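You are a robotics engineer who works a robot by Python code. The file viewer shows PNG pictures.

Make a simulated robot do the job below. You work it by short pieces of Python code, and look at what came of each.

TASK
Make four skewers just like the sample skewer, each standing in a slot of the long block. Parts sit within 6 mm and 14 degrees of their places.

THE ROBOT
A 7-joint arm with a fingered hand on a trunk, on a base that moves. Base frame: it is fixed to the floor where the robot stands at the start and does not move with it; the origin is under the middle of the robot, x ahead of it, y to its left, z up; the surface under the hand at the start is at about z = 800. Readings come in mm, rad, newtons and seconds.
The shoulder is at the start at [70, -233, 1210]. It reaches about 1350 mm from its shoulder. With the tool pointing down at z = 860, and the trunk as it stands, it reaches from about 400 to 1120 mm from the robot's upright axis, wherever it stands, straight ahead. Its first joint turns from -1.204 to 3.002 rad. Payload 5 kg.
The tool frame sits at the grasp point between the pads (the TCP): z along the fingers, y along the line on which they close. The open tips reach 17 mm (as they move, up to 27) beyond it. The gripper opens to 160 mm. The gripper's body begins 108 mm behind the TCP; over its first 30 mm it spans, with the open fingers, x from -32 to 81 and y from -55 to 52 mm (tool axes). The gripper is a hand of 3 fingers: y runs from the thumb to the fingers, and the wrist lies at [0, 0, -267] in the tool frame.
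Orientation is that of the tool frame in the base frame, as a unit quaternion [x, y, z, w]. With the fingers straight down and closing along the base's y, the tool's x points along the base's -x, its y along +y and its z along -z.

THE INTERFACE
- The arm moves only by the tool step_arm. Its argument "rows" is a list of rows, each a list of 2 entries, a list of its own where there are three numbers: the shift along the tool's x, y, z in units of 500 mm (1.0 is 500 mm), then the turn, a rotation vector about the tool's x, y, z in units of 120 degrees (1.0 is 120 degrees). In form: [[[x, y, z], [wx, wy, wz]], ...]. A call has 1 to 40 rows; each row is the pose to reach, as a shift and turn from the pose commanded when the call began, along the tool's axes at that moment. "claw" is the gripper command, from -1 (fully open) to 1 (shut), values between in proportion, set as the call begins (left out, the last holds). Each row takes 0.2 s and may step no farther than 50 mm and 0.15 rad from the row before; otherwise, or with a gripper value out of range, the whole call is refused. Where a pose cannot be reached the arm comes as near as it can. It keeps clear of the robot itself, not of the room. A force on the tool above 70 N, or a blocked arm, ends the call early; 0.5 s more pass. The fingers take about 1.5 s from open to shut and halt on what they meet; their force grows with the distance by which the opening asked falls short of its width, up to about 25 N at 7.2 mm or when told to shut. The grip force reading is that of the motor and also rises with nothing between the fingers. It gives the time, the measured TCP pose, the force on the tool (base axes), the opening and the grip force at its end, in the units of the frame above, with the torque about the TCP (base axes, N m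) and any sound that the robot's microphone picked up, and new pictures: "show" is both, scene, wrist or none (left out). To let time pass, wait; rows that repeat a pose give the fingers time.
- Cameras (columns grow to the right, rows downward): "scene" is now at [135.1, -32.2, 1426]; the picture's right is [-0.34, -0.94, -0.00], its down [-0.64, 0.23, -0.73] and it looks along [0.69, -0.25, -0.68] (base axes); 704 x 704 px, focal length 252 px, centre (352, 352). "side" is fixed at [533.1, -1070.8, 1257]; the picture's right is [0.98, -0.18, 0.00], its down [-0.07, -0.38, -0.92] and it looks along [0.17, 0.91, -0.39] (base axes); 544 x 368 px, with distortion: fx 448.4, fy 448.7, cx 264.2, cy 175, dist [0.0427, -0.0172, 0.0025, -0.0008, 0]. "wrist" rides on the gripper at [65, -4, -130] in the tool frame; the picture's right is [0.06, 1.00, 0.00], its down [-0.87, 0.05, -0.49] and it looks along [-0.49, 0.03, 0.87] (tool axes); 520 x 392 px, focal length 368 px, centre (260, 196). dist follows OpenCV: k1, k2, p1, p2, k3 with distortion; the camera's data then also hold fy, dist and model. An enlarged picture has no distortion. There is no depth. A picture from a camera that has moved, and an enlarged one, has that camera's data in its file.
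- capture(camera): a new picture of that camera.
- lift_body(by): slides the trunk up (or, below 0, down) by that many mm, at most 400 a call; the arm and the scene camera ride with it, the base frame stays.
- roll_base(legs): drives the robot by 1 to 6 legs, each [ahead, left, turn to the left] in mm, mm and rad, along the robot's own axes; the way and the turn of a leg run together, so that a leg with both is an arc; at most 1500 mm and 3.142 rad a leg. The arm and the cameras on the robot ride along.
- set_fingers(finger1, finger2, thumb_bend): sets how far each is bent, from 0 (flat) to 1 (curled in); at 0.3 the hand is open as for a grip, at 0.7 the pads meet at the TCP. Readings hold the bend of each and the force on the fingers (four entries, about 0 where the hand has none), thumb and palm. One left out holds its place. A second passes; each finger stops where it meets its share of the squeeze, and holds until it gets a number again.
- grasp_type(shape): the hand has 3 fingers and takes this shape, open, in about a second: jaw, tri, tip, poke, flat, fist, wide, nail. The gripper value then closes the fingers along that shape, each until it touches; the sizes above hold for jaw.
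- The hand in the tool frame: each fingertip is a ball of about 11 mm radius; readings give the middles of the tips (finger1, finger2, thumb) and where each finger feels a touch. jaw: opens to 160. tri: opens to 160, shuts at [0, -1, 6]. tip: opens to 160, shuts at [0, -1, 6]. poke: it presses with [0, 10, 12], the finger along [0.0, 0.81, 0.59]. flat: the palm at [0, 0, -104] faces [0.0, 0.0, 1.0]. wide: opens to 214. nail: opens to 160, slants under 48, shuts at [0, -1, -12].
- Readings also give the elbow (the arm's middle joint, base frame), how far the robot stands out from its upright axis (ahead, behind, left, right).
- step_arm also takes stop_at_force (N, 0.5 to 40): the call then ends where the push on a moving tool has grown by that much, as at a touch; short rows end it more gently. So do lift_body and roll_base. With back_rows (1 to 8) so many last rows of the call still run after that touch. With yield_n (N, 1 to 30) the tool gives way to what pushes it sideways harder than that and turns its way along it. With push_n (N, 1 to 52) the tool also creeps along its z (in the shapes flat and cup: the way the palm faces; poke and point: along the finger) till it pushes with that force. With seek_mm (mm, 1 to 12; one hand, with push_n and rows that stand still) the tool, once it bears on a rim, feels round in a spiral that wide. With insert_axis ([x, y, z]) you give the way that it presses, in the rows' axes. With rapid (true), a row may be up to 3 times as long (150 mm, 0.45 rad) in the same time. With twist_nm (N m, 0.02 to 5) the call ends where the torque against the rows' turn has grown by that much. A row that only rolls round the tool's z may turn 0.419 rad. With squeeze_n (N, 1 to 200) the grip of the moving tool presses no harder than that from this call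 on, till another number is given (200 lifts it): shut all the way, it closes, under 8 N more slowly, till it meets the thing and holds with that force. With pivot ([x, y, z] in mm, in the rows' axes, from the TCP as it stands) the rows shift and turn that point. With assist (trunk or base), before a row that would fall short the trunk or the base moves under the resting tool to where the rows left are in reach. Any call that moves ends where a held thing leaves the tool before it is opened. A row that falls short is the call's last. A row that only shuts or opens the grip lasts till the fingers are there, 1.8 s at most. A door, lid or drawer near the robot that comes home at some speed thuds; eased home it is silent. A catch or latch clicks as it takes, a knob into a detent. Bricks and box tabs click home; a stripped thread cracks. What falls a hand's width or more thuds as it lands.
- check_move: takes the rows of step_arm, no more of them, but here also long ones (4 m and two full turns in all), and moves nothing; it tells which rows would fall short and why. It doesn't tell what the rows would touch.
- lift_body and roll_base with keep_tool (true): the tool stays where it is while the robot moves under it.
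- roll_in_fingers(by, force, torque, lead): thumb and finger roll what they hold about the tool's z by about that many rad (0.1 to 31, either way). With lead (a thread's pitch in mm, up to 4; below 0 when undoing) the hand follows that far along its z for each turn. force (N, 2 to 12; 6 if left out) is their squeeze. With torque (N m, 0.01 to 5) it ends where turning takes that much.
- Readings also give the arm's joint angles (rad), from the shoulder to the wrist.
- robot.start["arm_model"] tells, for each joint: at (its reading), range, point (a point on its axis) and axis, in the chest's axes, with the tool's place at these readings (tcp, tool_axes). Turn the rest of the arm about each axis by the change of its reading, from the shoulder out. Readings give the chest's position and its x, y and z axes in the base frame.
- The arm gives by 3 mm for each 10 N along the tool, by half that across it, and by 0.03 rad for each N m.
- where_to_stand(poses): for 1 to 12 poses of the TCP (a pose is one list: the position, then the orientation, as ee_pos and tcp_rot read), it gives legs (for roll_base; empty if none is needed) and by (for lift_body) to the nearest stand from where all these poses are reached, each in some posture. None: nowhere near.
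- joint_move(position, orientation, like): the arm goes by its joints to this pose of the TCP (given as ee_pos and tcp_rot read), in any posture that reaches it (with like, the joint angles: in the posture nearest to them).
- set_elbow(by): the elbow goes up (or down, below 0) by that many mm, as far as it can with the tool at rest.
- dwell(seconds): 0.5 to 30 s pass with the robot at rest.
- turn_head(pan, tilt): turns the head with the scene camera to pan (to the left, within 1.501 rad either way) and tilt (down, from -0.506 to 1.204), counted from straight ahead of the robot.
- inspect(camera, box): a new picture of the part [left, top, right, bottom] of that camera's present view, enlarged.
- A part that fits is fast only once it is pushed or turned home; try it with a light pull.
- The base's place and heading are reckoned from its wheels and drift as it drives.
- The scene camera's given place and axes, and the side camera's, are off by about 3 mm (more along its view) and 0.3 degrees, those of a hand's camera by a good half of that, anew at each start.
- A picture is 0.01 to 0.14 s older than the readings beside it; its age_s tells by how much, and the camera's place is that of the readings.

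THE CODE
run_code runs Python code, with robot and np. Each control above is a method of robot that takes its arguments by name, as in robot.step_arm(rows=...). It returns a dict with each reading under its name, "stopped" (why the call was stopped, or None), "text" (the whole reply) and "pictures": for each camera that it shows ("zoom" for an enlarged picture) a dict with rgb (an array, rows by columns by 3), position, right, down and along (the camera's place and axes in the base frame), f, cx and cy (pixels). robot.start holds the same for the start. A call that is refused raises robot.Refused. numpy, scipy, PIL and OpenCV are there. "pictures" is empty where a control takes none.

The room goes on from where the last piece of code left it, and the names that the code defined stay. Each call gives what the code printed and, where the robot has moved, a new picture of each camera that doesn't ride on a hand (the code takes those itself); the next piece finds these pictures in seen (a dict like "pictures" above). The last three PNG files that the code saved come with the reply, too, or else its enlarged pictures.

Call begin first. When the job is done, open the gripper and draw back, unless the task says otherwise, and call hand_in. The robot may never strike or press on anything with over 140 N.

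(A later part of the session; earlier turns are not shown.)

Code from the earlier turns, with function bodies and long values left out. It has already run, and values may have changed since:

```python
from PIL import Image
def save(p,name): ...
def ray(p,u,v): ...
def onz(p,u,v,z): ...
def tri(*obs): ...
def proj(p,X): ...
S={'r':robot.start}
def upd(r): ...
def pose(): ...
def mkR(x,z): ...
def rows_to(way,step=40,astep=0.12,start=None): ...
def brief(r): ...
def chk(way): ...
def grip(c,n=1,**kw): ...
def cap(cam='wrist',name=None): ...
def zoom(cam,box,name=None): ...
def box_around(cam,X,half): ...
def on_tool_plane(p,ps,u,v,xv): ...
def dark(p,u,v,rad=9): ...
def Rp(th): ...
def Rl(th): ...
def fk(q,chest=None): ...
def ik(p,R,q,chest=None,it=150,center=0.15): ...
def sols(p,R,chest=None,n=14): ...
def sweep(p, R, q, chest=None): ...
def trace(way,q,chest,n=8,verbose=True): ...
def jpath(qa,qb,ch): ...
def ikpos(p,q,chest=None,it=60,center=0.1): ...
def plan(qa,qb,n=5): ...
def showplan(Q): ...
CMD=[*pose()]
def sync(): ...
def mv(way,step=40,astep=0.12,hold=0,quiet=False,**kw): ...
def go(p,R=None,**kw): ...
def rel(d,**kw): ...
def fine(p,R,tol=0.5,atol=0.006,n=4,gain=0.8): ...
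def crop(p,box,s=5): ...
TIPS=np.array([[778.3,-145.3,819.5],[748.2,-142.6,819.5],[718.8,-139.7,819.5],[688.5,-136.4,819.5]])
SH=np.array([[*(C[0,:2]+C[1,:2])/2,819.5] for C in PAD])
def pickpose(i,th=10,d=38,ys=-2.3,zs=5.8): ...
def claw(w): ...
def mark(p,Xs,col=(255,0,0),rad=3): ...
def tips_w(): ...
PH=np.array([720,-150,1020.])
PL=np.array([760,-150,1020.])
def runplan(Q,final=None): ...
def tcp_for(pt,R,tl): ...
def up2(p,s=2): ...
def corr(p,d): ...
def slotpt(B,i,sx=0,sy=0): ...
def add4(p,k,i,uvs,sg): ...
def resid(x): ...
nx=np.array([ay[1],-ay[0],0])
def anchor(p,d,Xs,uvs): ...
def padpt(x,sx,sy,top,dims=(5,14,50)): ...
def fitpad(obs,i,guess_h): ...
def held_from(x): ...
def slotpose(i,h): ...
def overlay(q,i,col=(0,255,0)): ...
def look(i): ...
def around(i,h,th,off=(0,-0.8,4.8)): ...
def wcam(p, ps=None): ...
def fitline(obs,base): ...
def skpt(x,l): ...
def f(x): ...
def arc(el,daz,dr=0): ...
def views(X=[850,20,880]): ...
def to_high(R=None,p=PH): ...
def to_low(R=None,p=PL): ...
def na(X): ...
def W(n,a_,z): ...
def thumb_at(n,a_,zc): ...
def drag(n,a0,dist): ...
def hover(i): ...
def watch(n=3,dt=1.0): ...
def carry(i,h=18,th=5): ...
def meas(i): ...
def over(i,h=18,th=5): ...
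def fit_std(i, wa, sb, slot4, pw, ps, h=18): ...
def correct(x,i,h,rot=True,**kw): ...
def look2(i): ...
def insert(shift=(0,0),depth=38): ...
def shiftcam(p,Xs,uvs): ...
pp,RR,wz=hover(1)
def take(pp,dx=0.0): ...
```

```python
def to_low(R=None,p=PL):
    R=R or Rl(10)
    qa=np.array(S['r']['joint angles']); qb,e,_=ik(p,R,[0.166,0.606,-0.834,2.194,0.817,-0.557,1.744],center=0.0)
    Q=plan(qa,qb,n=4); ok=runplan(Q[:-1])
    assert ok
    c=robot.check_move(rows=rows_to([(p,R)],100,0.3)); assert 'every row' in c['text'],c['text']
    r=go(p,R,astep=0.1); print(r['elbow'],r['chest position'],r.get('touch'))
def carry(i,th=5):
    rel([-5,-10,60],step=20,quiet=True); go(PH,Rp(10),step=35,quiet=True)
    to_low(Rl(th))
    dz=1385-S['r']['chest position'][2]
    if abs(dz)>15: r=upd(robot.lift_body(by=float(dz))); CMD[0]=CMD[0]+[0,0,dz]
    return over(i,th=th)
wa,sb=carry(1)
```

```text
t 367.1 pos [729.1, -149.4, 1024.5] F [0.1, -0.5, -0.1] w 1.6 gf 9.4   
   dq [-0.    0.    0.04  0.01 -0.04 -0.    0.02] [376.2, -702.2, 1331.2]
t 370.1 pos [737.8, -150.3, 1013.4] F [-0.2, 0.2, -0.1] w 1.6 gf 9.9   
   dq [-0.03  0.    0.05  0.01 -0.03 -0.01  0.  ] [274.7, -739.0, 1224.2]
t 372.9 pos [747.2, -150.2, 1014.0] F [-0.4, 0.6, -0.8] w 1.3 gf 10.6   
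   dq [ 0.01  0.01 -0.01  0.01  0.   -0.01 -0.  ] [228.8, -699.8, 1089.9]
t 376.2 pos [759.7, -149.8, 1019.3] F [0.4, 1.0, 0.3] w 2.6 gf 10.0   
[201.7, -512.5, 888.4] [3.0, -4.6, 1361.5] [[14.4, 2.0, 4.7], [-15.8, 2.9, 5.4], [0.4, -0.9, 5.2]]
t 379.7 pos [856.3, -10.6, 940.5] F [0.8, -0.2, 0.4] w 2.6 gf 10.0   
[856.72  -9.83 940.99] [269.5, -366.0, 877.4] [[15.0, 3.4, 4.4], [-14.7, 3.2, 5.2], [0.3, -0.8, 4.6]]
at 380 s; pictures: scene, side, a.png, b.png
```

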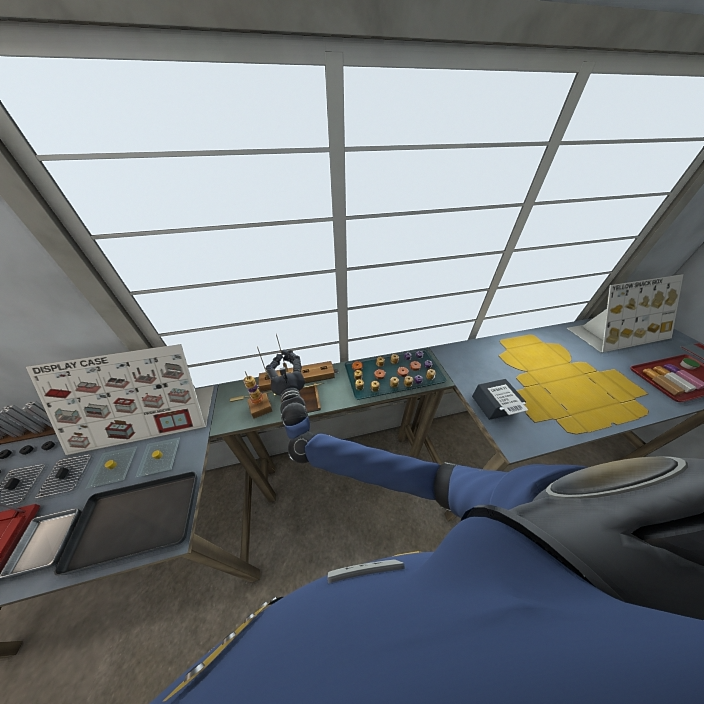

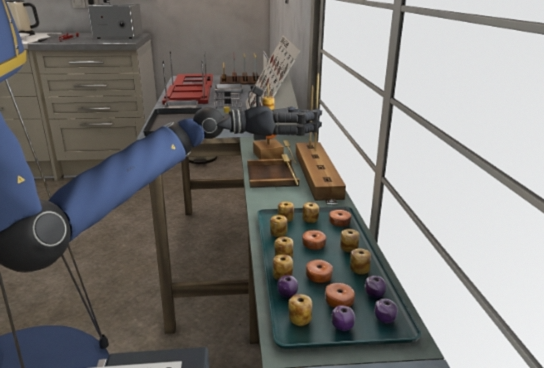

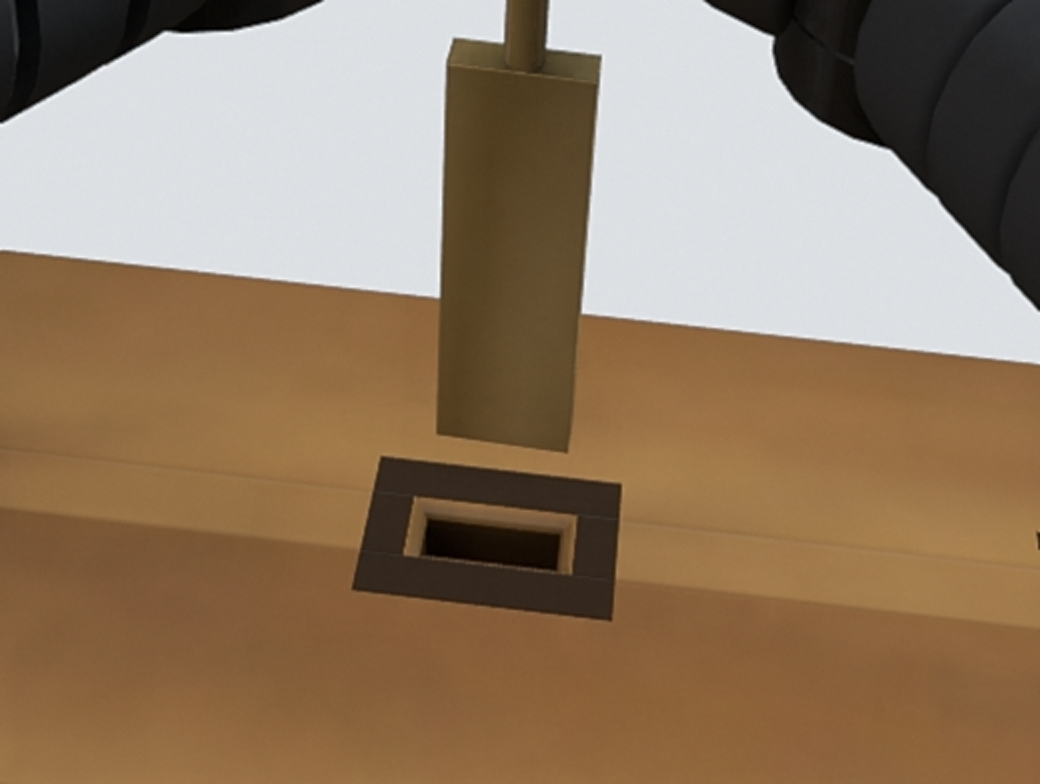

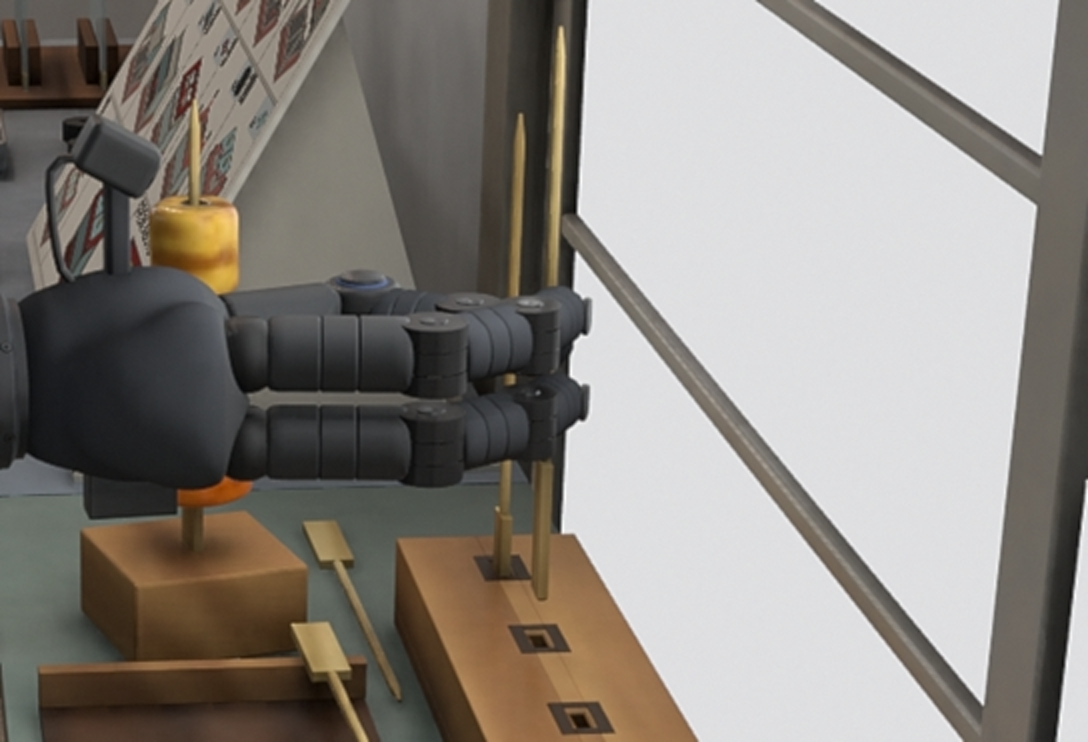

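```python
x=fit_std(1,wa,sb,[(381,456),(622,484),(612,620),(352,589)],[(436,434),(569,452),(447,65),(599,83),(453,38),(602,56)],[(537,600),(548,599),(562,25)])
r=correct(x,1,4); print(r.get('touch')); wa,sa=look2(1)
```

```text
butt off (n,a,z) [-0.16 -0.6  16.67] tilt about n,a, yaw deg [-0.32 -1.19 -1.87] res 0.78
t 380.9 pos [858.5, -10.6, 927.1] F [0.6, 0.5, -0.3] w 2.6 gf 10.0   
[[15.1, 3.2, 5.2], [-14.9, 3.3, 5.6], [0.0, -0.5, 4.7]]
at 381 s; pictures: scene, side, a.png, b.png
```

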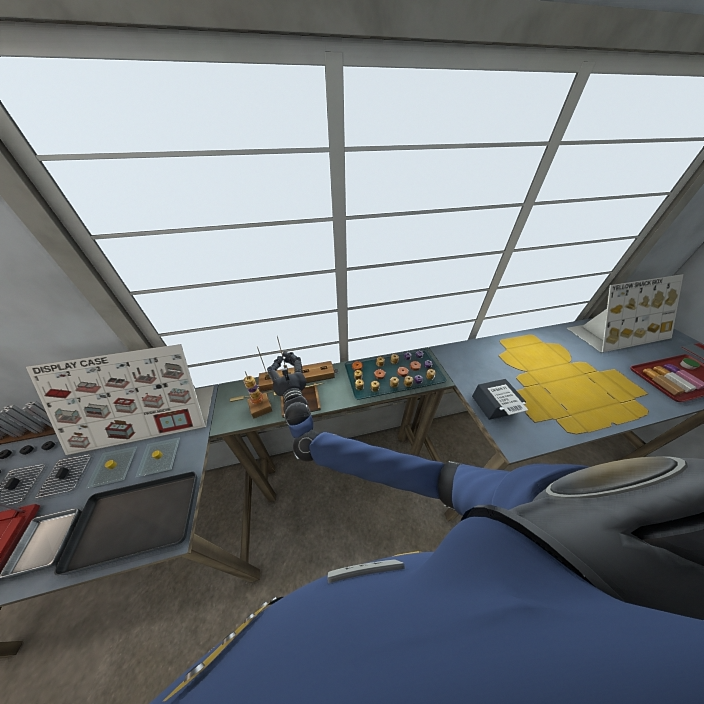

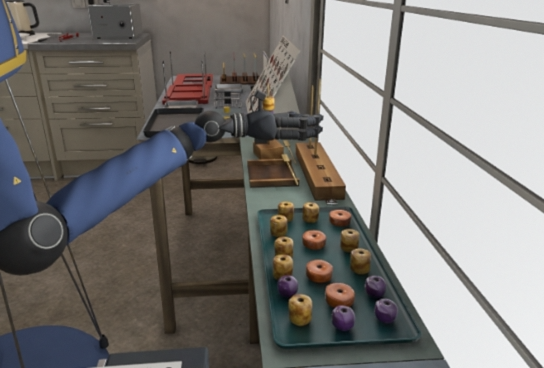

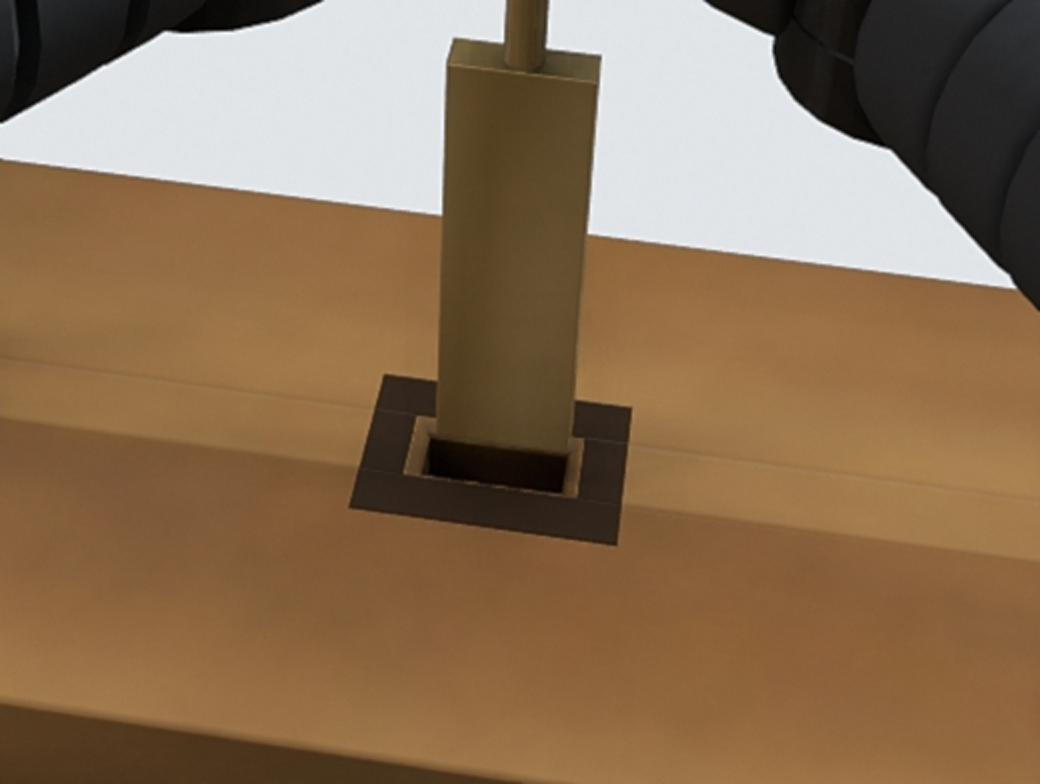

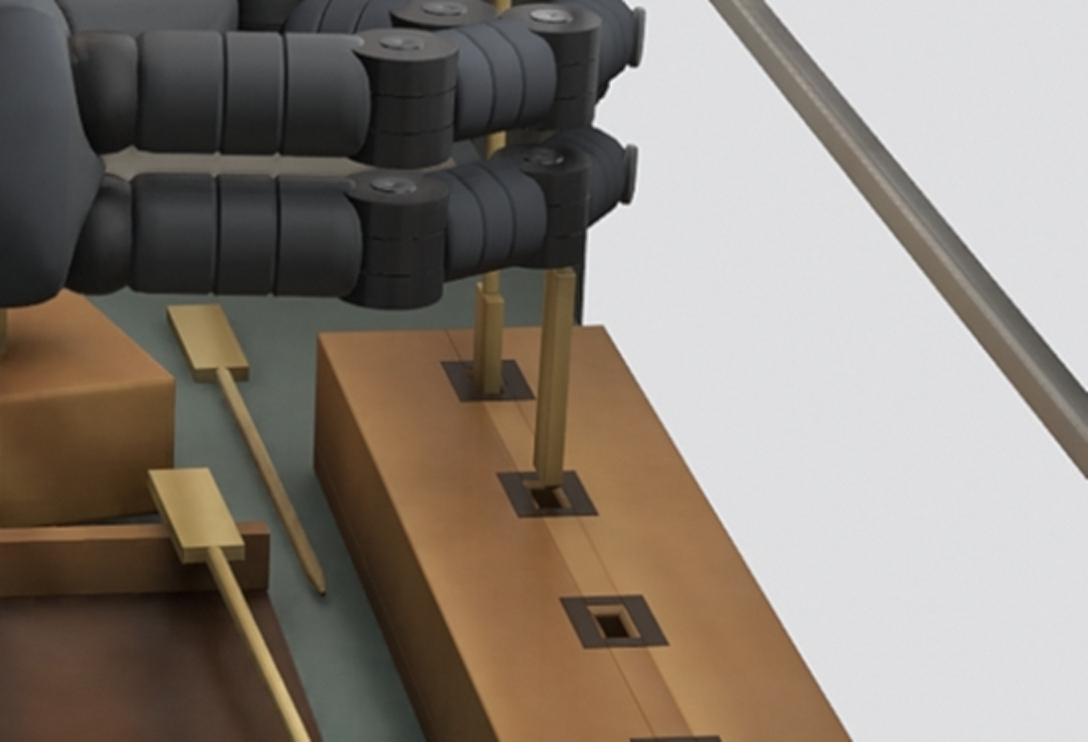

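```python
def finish():
    r=grip(claw(24),n=3)
    P,R=pose(); rel(R.apply([0,0,-45]),step=10,stop_at_force=4)
    r=mv([(CMD[0]+[-20,-15,50],None),(PL,Rl(15))],step=30)
d=insert((-0.3,0.5))
assert d>29
finish()
to_high(Rp(10))
r=grip(claw(60),n=2)
go([770,-90,885],Rp(10),hold=1); k4=cap('wrist'); save(up2(k4),'a.png')
```

```text
t 385.7 pos [858.9, -9.6, 896.4] F [-0.6, 0.2, 3.3] w 2.7 gf 10.0 STOP: stopped in row 22: the force on the tool changed by as much as was asked; the commanded pose now lies on the row's line, as far along as the tool got 
went down 30.700000000000045 [-0.6, 0.2, 3.3] [[15.6, 3.3, 4.9], [-16.2, 3.0, 6.3], [0.2, -1.6, 4.7]]
t 387.2 pos [856.6, -9.3, 895.5] F [0.7, 0.2, -0.3] w 24.4 gf 0.1   
t 389.5 pos [812.8, -10.7, 896.1] F [-0.4, -1.1, -0.6] w 24.4 gf 0.1   
t 392.0 pos [758.6, -149.9, 1020.5] F [-0.2, -0.9, -0.4] w 24.7 gf 0.1   
t 394.1 pos [747.5, -148.8, 1023.6] F [-0.6, 0.4, 0.2] w 24.8 gf 0.0   
   dq [-0.05 -0.01  0.07  0.02 -0.02 -0.01 -0.03] [221.1, -698.6, 1108.2]
t 396.7 pos [740.8, -151.5, 1022.3] F [0.8, 0.7, 0.5] w 24.8 gf 0.1   
   dq [ 0.02  0.01 -0.03  0.02  0.01 -0.02 -0.  ] [269.1, -735.4, 1232.8]
t 399.3 pos [733.0, -152.5, 1024.0] F [-0.3, 0.4, 0.9] w 24.8 gf 0.1   
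   dq [ 0.02  0.01 -0.01  0.02 -0.   -0.01  0.  ] [321.5, -727.3, 1305.4]
t 401.4 pos [729.2, -152.8, 1025.9] F [0.2, 0.2, 0.9] w 24.8 gf 0.1   
   dq [ 0.03  0.   -0.03  0.01  0.02 -0.01  0.  ] [416.2, -675.7, 1397.3]
t 403.7 pos [718.9, -149.5, 1019.9] F [-0.7, 0.3, -0.5] w 24.8 gf 0.0   
   dq [-0.04  0.01  0.05  0.01 -0.04 -0.03  0.01] [537.8, -529.6, 1498.5]
t 404.7 pos [719.0, -149.5, 1019.7] F [0.3, 0.6, 0.7] w 60.3 gf 0.1   
t 406.3 pos [769.5, -89.8, 883.6] F [-0.4, 0.0, 0.4] w 60.4 gf 0.1
at 406 s; pictures: scene, side, a.png
```

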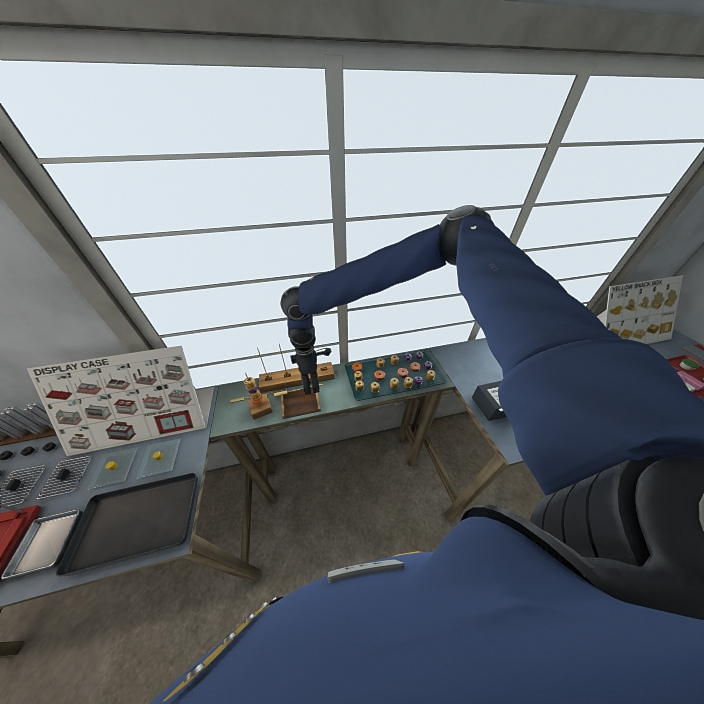

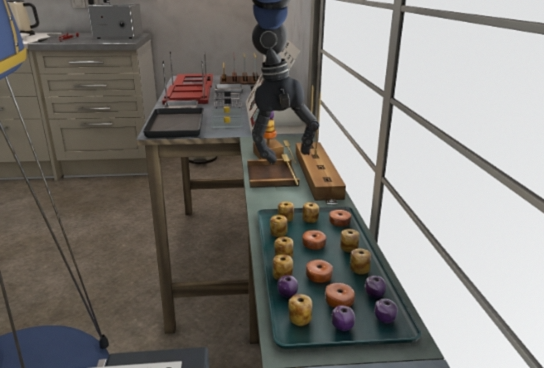

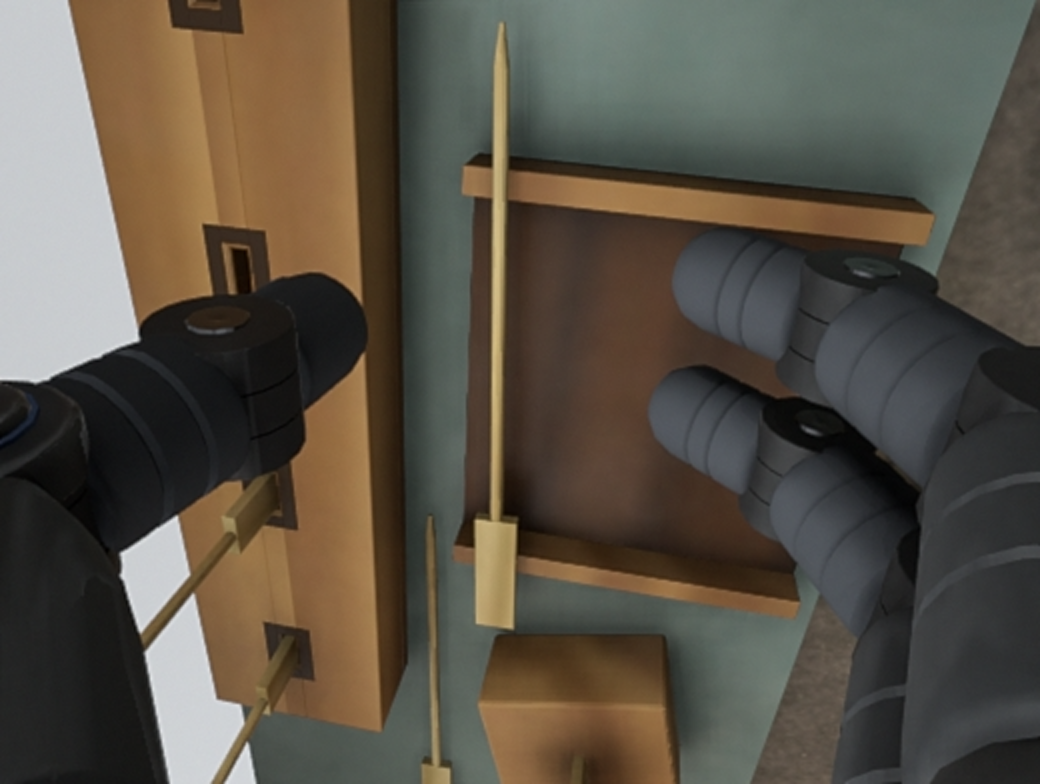

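```python
K4=up2(k4)
tp=onz(K4,502,21,819.5); sh=(onz(K4,475,519,822)+onz(K4,518,523,822))/2; print(tp,sh,TIPS[0],SH[0])
TIPS[0]=tp; SH[0]=[sh[0],sh[1],819.5]
r=grip(claw(10),n=4)
def hover(i):
    pp,RR=pickpose(i,ys=-2.5,zs=6.6); ph=pp-RR.apply([0,0,25])
    go(ph+[0,0,25],RR,step=25); go(ph,RR,step=10,hold=1)
    wz=zoom('wrist',[150,70,390,250],'a.png')
    zoom('side',box_around('side',pp+[10,0,10],31),'b.png'); print(S['r']['fingertips'],ph)
    return pp,RR,wz
pp,RR,wz=hover(0)
```

```text
[ 783.58 -145.24  819.5 ] [791.68   4.06 822.  ] [ 778.3 -145.3  819.5] [792.02   3.13 819.5 ]
t 408.4 pos [769.4, -89.9, 883.6] F [0.5, -0.1, 0.3] w 9.4 gf 0.0   
t 409.4 pos [780.5, -32.1, 875.0] F [0.2, 0.7, -0.5] w 10.0 gf 0.1   
t 410.4 pos [780.7, -34.0, 850.9] F [-0.3, -1.1, 0.7] w 10.0 gf 0.0   
[[15.1, 15.9, 7.1], [-15.3, 15.7, 5.6], [0.0, -16.9, 5.5]] [781.68 -33.45 850.19]
at 410 s; pictures: scene, side, a.png, b.png
```

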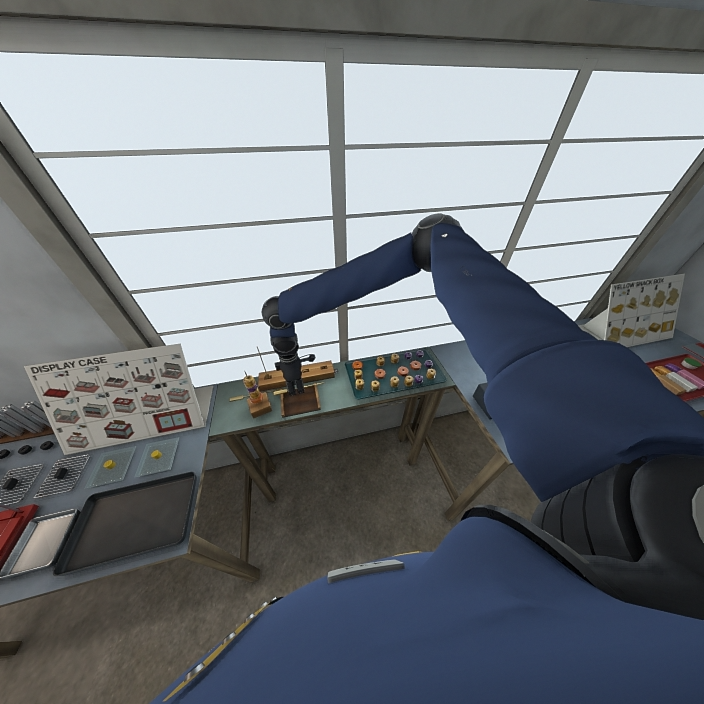

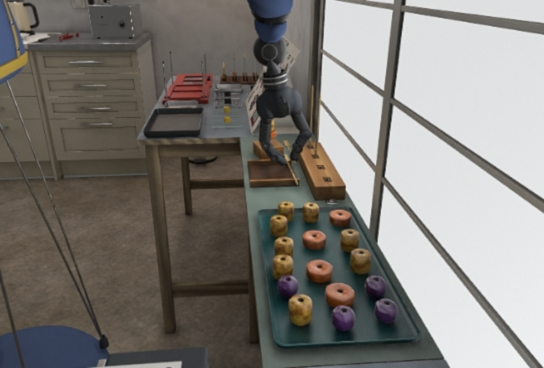

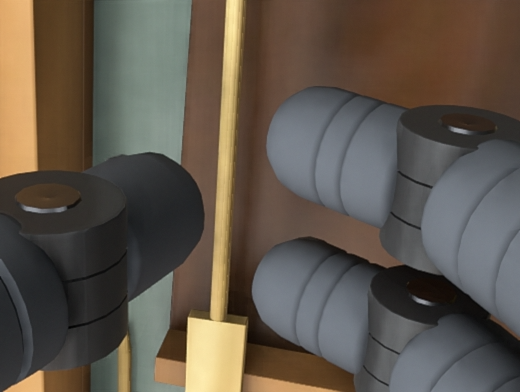

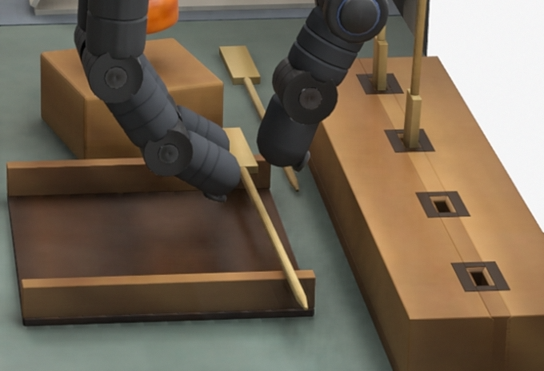

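```python
r=rel(RR.apply([0,0,25]),step=4,stop_at_force=3,hold=1)
print(pp-pose()[0], r.get('touch'))
wz=zoom('wrist',[150,70,390,250],'a.png')
r=grip(1,n=3,squeeze_n=10); watch(3)
cap('wrist','c.png'); zoom('side',box_around('side',pp+[10,0,10],31),'b.png');
```

```text
t 412.3 pos [784.5, -34.5, 826.0] F [0.1, -0.6, 0.4] w 10.0 gf 0.0   
[ 1.51  0.81 -0.43] None
t 413.4 pos [784.5, -34.5, 826.0] F [0.8, -0.6, 0.2] w 1.5 gf 9.5   
  touch [[14.3, 0.9, 4.3], [-15.2, 1.5, 5.6], [-0.1, -1.3, 3.6]] mean z 4.5 w 1.5 [4.4, 4.2, 0.0, 0.1, 8.5] [-0.2, -0.4, -0.7]
  touch [[14.7, 0.3, 4.0], [-15.2, 2.6, 4.7], [0.6, -2.6, 4.3]] mean z 4.33 w 1.5 [4.3, 4.2, 0.0, 0.1, 8.5] [-0.1, -0.1, 0.0]
  touch [[15.1, 0.5, 4.0], [-15.1, 1.5, 4.7], [0.0, -2.3, 4.4]] mean z 4.37 w 1.5 [4.3, 4.1, 0.1, 0.1, 8.6] [0.1, -1.0, 0.1]
at 416 s; pictures: scene, side, a.png, c.png, b.png
```

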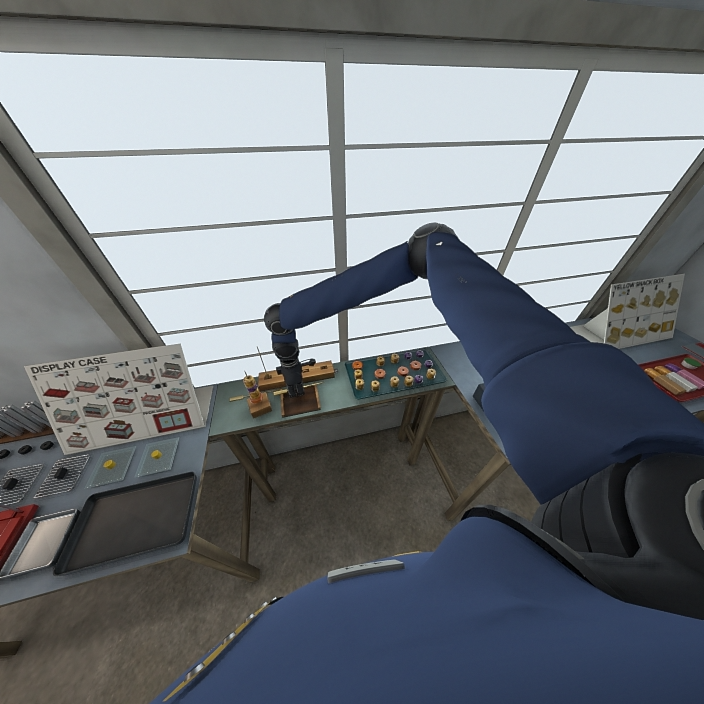

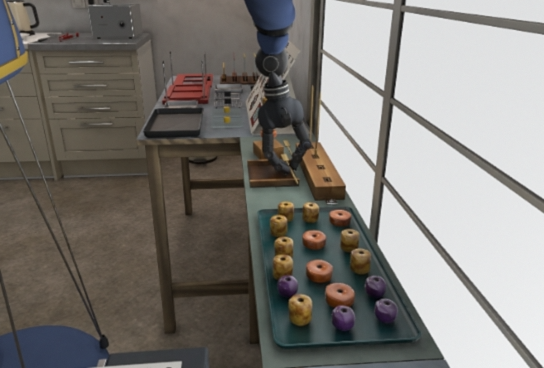

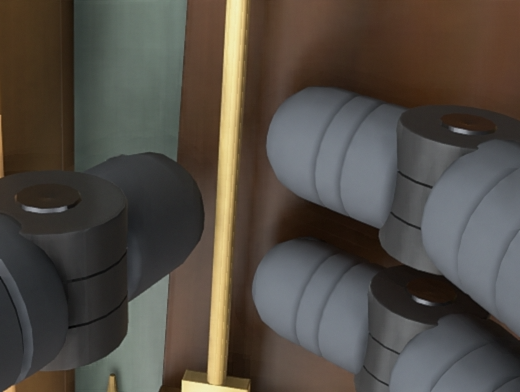

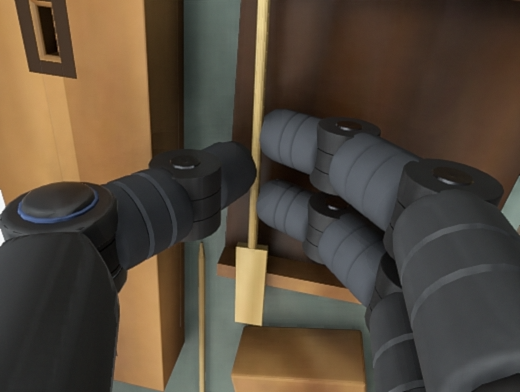

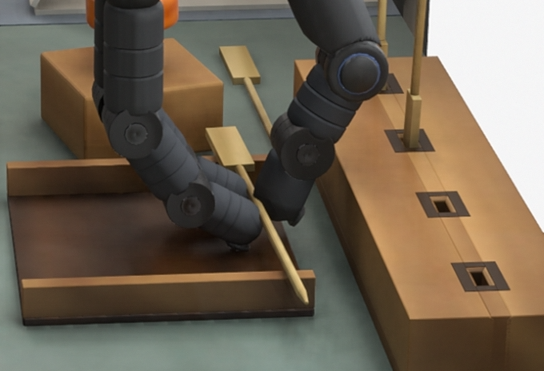

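```python
mv([(CMD[0]+[-1,0,8],None),(CMD[0]+[0,0,8]-nx*30,None)],step=6)
ga=zoom('wrist',[190,215,320,335]); watch(4,3.0); gb=zoom('wrist',[190,215,320,335])
Image.fromarray(np.hstack([ga['rgb'],gb['rgb']]).astype(np.uint8)).save('a.png')
```

```text
t 418.3 pos [756.3, -32.7, 834.1] F [-0.1, 0.1, -0.2] w 1.5 gf 10.3   
  touch [[14.3, 0.9, 4.2], [-14.9, 1.8, 4.7], [0.3, -2.5, 3.4]] mean z 4.1 w 1.5 [4.3, 4.2, 0.0, 0.1, 8.6] [0.1, -0.3, -0.3]
  touch [[14.7, 1.3, 3.7], [-14.9, 1.2, 5.3], [-0.2, -1.6, 4.3]] mean z 4.43 w 1.5 [4.3, 4.2, 0.0, 0.1, 8.5] [-0.9, 0.5, 0.4]
  touch [[15.7, 1.1, 4.0], [-14.6, 2.5, 4.9], [0.1, -2.5, 4.0]] mean z 4.3 w 1.5 [4.3, 4.2, 0.0, 0.0, 8.6] [0.3, 0.5, -0.1]
  touch [[15.5, 1.1, 4.0], [-15.2, 1.8, 5.1], [-0.2, -2.1, 3.6]] mean z 4.23 w 1.5 [4.3, 4.2, 0.0, 0.0, 8.6] [0.3, -0.4, 0.2]
at 430 s; pictures: scene, side, a.png
```

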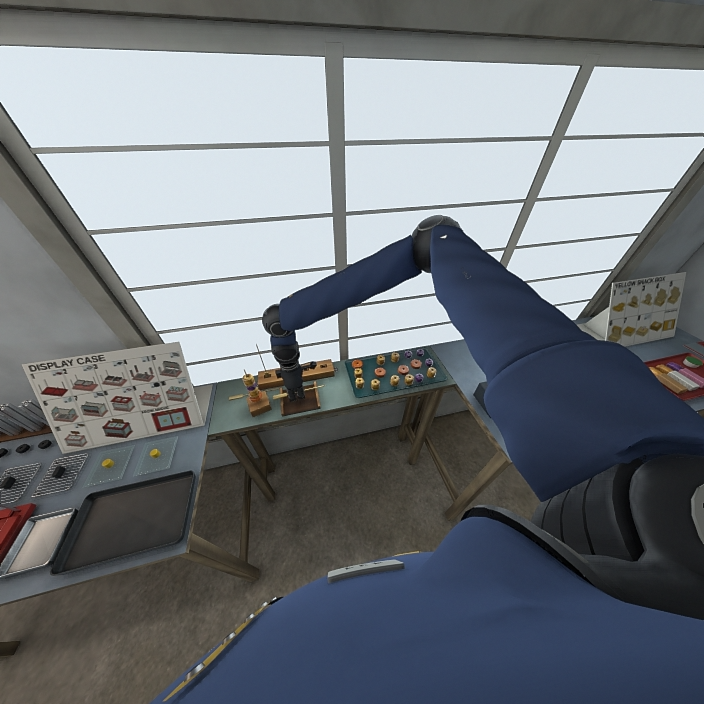

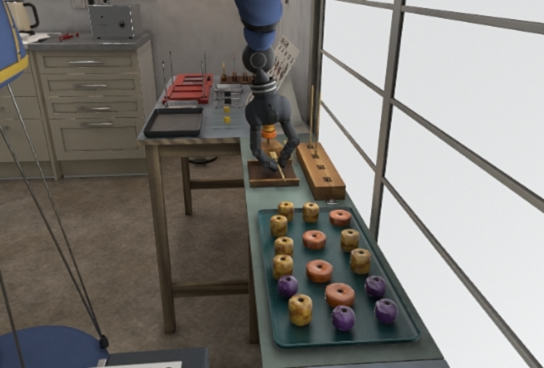

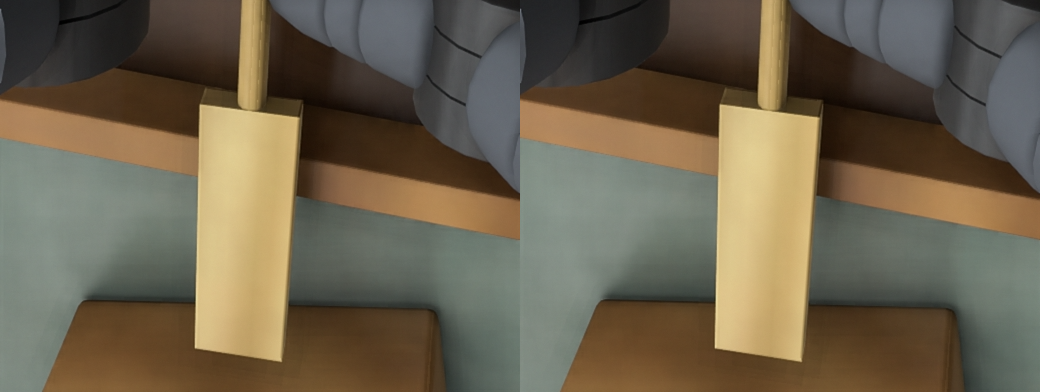

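```python
r=rel([1,0,-8],step=2,stop_at_force=2,hold=1)
r=grip(claw(10),n=4)
r=rel([-0.3,0,1.6],hold=1)
r=grip(1,n=3,squeeze_n=10); watch(3)
rel([-1,0,8],step=4); watch(2,1)
cap('wrist','c.png');
```

```text
t 431.8 pos [757.2, -31.1, 825.3] F [-0.4, 0.8, 0.1] w 1.5 gf 9.7   
t 433.4 pos [757.3, -31.1, 825.4] F [-0.2, 0.0, -0.3] w 9.6 gf 0.1   
t 434.2 pos [755.2, -32.3, 826.2] F [0.7, 0.4, 0.7] w 9.6 gf 0.1   
t 435.2 pos [755.3, -32.3, 826.1] F [-0.7, 0.2, 0.3] w 1.2 gf 9.6   
  touch [[15.2, 2.2, 6.0], [-15.2, 1.2, 5.4], [0.0, -2.3, 6.5]] mean z 5.97 w 1.3 [4.2, 3.7, 0.1, 0.0, 7.8] [0.2, -0.4, -0.1]
  touch [[14.9, 1.7, 5.4], [-14.7, 1.7, 6.0], [-0.1, -1.5, 6.1]] mean z 5.83 w 1.3 [4.0, 3.6, 0.0, 0.0, 7.7] [-0.5, 0.2, 0.2]
  touch [[14.5, 2.3, 6.2], [-15.0, 2.5, 5.5], [-0.5, -1.3, 6.5]] mean z 6.07 w 1.3 [4.1, 3.7, 0.1, 0.0, 7.8] [-0.4, -0.1, 0.5]
t 439.1 pos [754.4, -31.5, 834.7] F [0.2, -0.7, 0.5] w 1.3 gf 10.5   
  touch [[14.4, 1.0, 6.0], [-15.2, 1.7, 6.4], [0.3, -1.6, 6.0]] mean z 6.13 w 1.3 [4.1, 3.7, 0.0, 0.1, 7.8] [-0.1, -1.9, 0.0]
  touch [[15.2, 1.2, 6.3], [-14.7, 2.4, 5.0], [-0.1, -1.6, 5.8]] mean z 5.7 w 1.3 [4.1, 3.9, 0.0, 0.1, 7.8] [-0.5, -0.2, 0.8]
at 441 s; pictures: scene, side, c.png
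```

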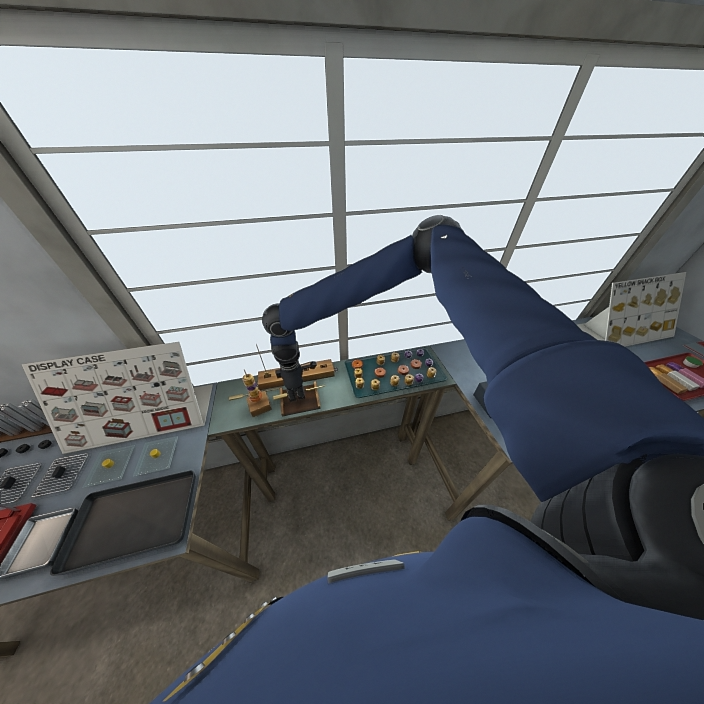

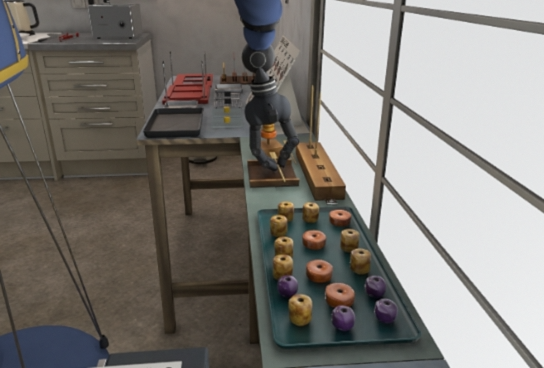

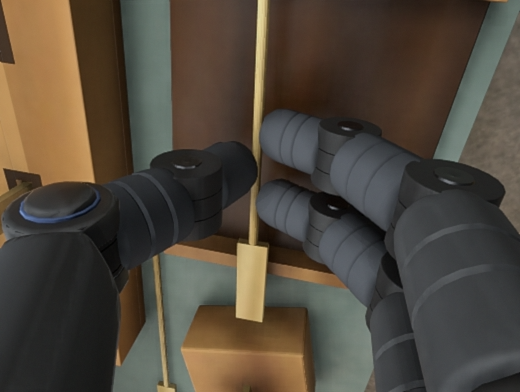

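```python
ga=zoom('wrist',[190,215,320,335])
c0=CMD[0].copy()
for k in range(2):
    mv([(c0+[0,0,6]+nx*d_,None) for d_ in (-15,10,-15,10)]+[(c0,None)],step=4,quiet=True); watch(1,0.5)
gb=zoom('wrist',[190,215,320,335])
Image.fromarray(np.hstack([ga['rgb'],gb['rgb']]).astype(np.uint8)).save('a.png')
```

```text
touch [[14.3, 1.9, 6.3], [-14.9, 1.8, 6.6], [0.3, -1.8, 6.8]] mean z 6.57 w 1.3 [4.0, 3.8, 0.0, 0.0, 7.7] [0.1, 0.6, 0.7]
  touch [[14.7, 2.1, 6.5], [-15.2, 2.2, 7.0], [-0.2, -2.0, 7.2]] mean z 6.9 w 1.0 [3.9, 3.9, 0.0, 0.0, 7.5] [0.7, -0.2, -0.4]
at 455 s; pictures: scene, side, a.png
```

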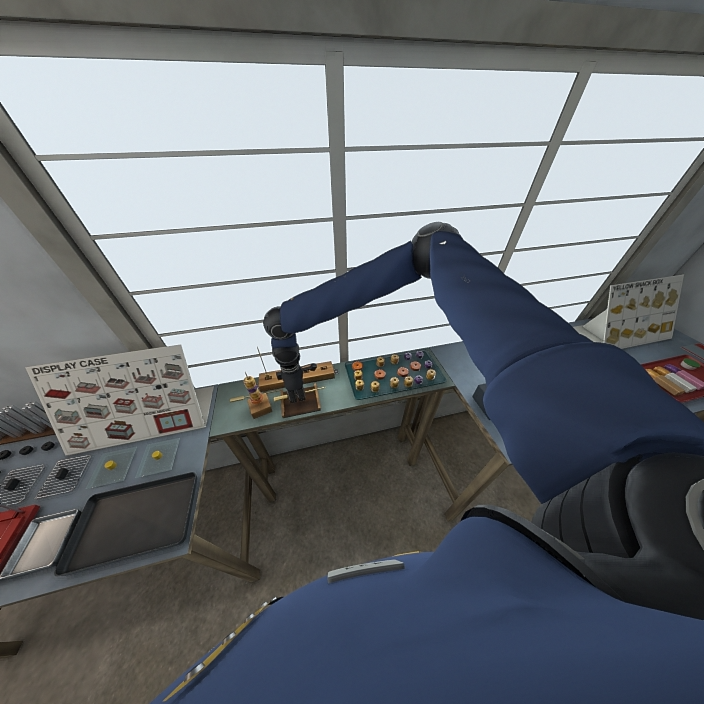

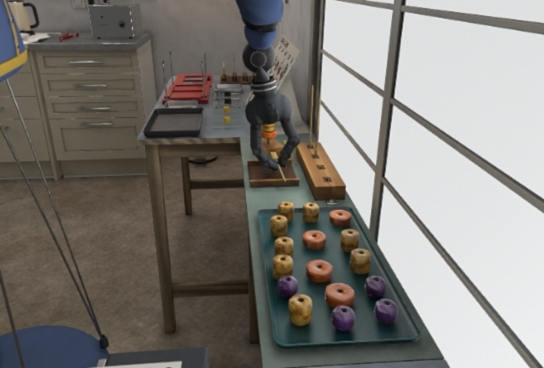

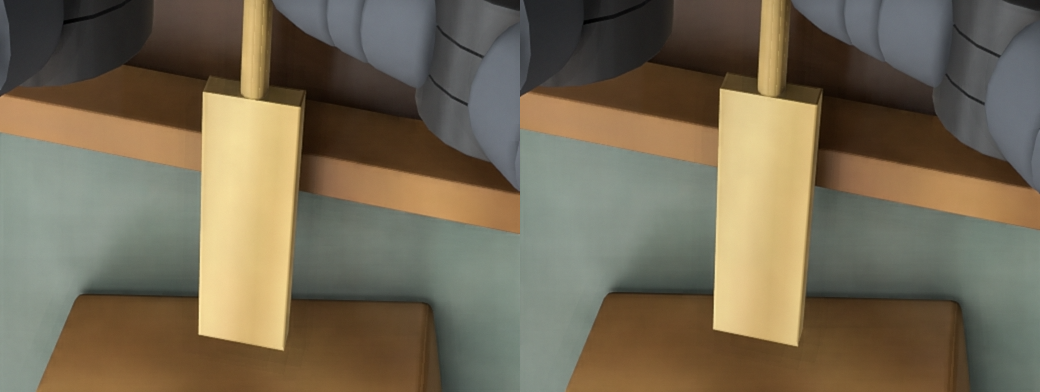

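```python
r=rel([1,0,-7],step=2,stop_at_force=2,hold=1)
r=grip(claw(10),n=4)
r=go(c0+[1.2,0,-8.9],hold=1)
r=grip(1,n=3,squeeze_n=9); watch(4,0.5)
```

```text
t 456.0 pos [756.6, -29.2, 827.2] F [0.1, 0.2, -0.2] w 1.0 gf 9.7   
t 457.5 pos [756.5, -29.2, 827.2] F [-0.8, -0.8, -0.4] w 9.6 gf 0.0   
t 458.3 pos [757.7, -32.0, 826.3] F [0.8, -0.3, 0.4] w 9.6 gf 0.0   
t 459.4 pos [757.8, -32.0, 826.3] F [0.0, -0.3, 0.7] w 0.8 gf 8.8   
  touch [[14.6, 2.3, 5.7], [-14.8, 2.1, 5.7], [0.1, -2.5, 4.3]] mean z 5.23 w 0.8 [4.2, 4.0, 0.0, 0.1, 8.3] [0.2, -1.0, 0.2]
  touch [[14.7, 1.8, 6.4], [-15.7, 1.2, 5.9], [-0.7, -2.7, 4.6]] mean z 5.63 w 0.8 [4.2, 4.0, 0.0, 0.0, 8.2] [0.2, 0.0, -0.4]
  touch [[14.7, 1.6, 5.6], [-15.0, 2.6, 6.2], [-0.8, -1.7, 4.7]] mean z 5.5 w 0.8 [4.1, 4.0, 0.0, 0.0, 8.2] [-0.3, -1.1, -0.6]
  touch [[15.0, 1.8, 6.1], [-14.8, 1.1, 5.8], [0.9, -2.1, 5.0]] mean z 5.63 w 0.8 [4.2, 4.0, 0.0, 0.1, 8.2] [-0.1, -0.2, -0.6]
at 461 s; pictures: scene, side
```

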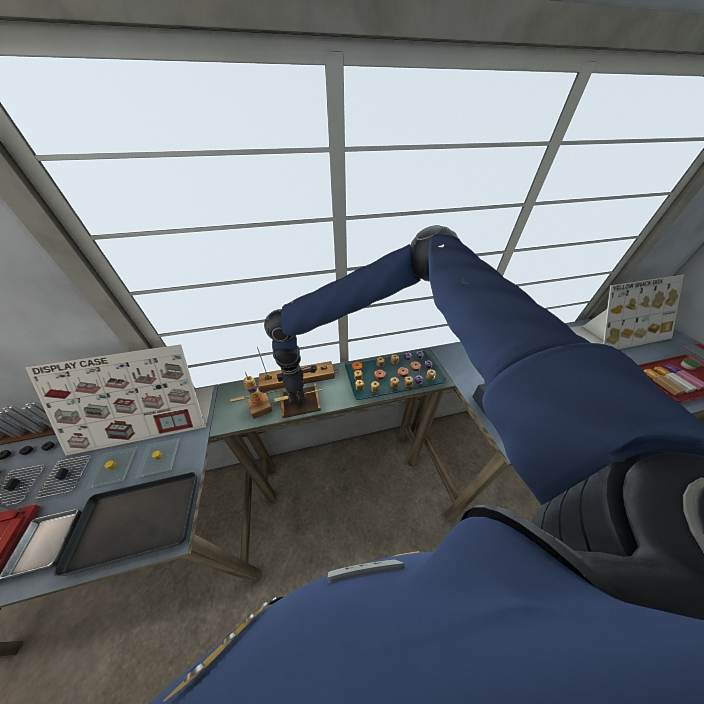

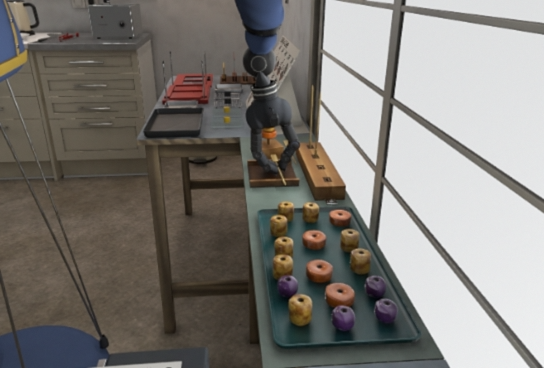

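```python
def tstat(n=4):
    T=[];F=[]
    for k in range(n):
        r=upd(robot.dwell(seconds=0.5)); T.append(r['touch']); F.append(r['fingertips'])
    T=np.mean(T,0);F=np.mean(F,0); print('touch z',T[:,2],'stick z %.2f'%((T[0,2]+T[1,2])/4+T[2,2]/2),'balls z',F[:,2],'mid %.2f'%((F[0,2]+F[1,2])/4+F[2,2]/2),r['width'])
def wiggle():
    c0=CMD[0].copy(); tstat(); ga=zoom('wrist',[190,215,320,335])
    mv([(c0+[0,0,6]+nx*d_,None) for d_ in (-15,10,-15,10,-15,10)]+[(c0,None)],step=4.5,quiet=True); tstat()
    gb=zoom('wrist',[190,215,320,335])
    Image.fromarray(np.hstack([ga['rgb'],gb['rgb']]).astype(np.uint8)).save('a.png')
rel([-1,0,8],step=4); wiggle()
```

```text
t 462.3 pos [756.0, -30.0, 835.2] F [-0.6, -0.6, 0.5] w 0.8 gf 9.0   
touch z [6.28 6.08 4.8 ] stick z 5.49 balls z [6.1 5.7 3.8] mid 4.85 0.8
touch z [5.95 6.   5.15] stick z 5.56 balls z [6.1 5.7 3.8] mid 4.85 0.8
at 474 s; pictures: scene, side, a.png
```

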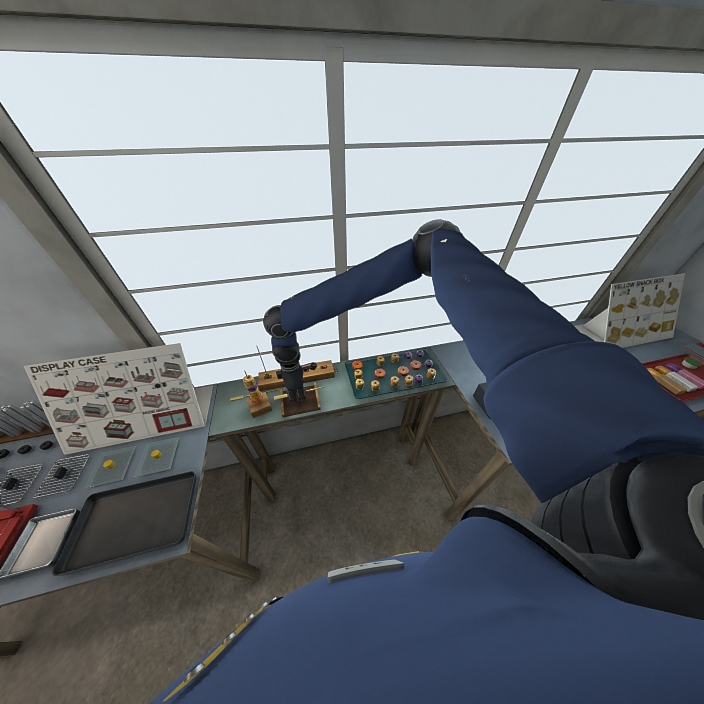

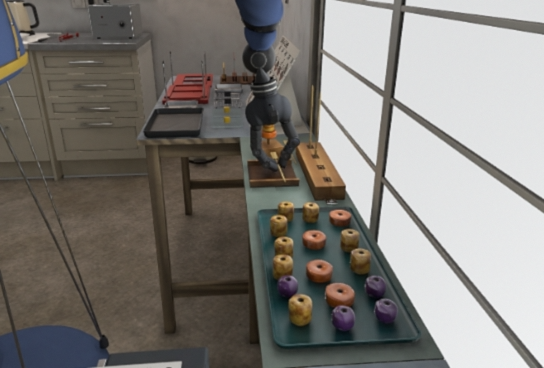

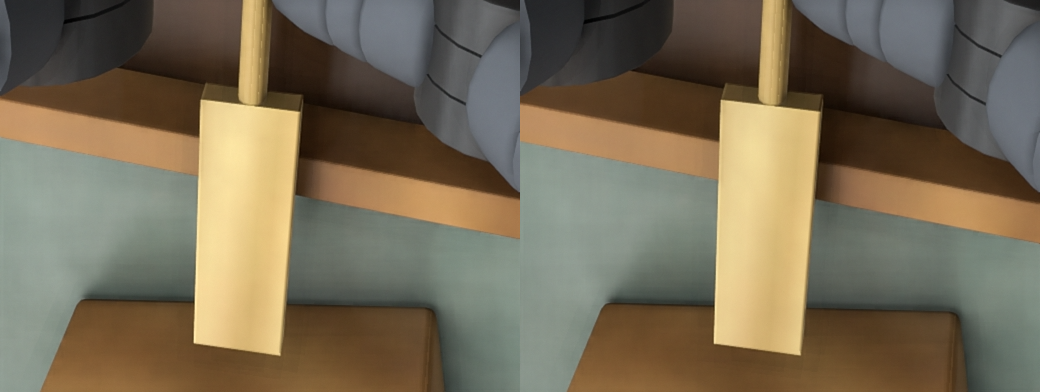

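```python
wa,sb=carry(2)
```

```text
t 479.7 pos [729.5, -147.8, 1025.6] F [0.0, 1.3, 0.2] w 0.7 gf 9.4   
   dq [-0.03  0.    0.05  0.01 -0.03 -0.02  0.  ] [382.8, -696.9, 1341.5]
t 482.6 pos [739.1, -150.5, 1026.7] F [0.1, 0.2, -0.3] w 0.7 gf 8.7   
   dq [-0.03  0.    0.05  0.01 -0.03 -0.01  0.  ] [277.9, -736.6, 1243.4]
t 485.3 pos [748.4, -151.5, 1021.7] F [-0.1, -0.6, 0.3] w 0.7 gf 9.1   
   dq [ 0.    0.01 -0.    0.01  0.01 -0.   -0.01] [224.8, -697.4, 1115.1]
t 488.6 pos [759.7, -150.4, 1020.1] F [-0.3, 0.0, -0.6] w 0.7 gf 8.7   
[190.3, -510.5, 915.7] [3.5, -4.7, 1389.5] [[15.0, 2.2, 5.5], [-14.3, 2.3, 5.5], [-0.4, -2.4, 5.8]]
t 491.0 pos [849.7, -87.0, 939.6] F [-0.8, 0.0, -0.8] w 0.7 gf 9.2   
[849.7  -84.5  940.99] [246.3, -436.1, 895.5] [[15.4, 1.7, 6.5], [-15.4, 1.8, 6.9], [-0.1, -2.7, 4.9]]
at 491 s; pictures: scene, side, a.png, b.png
```

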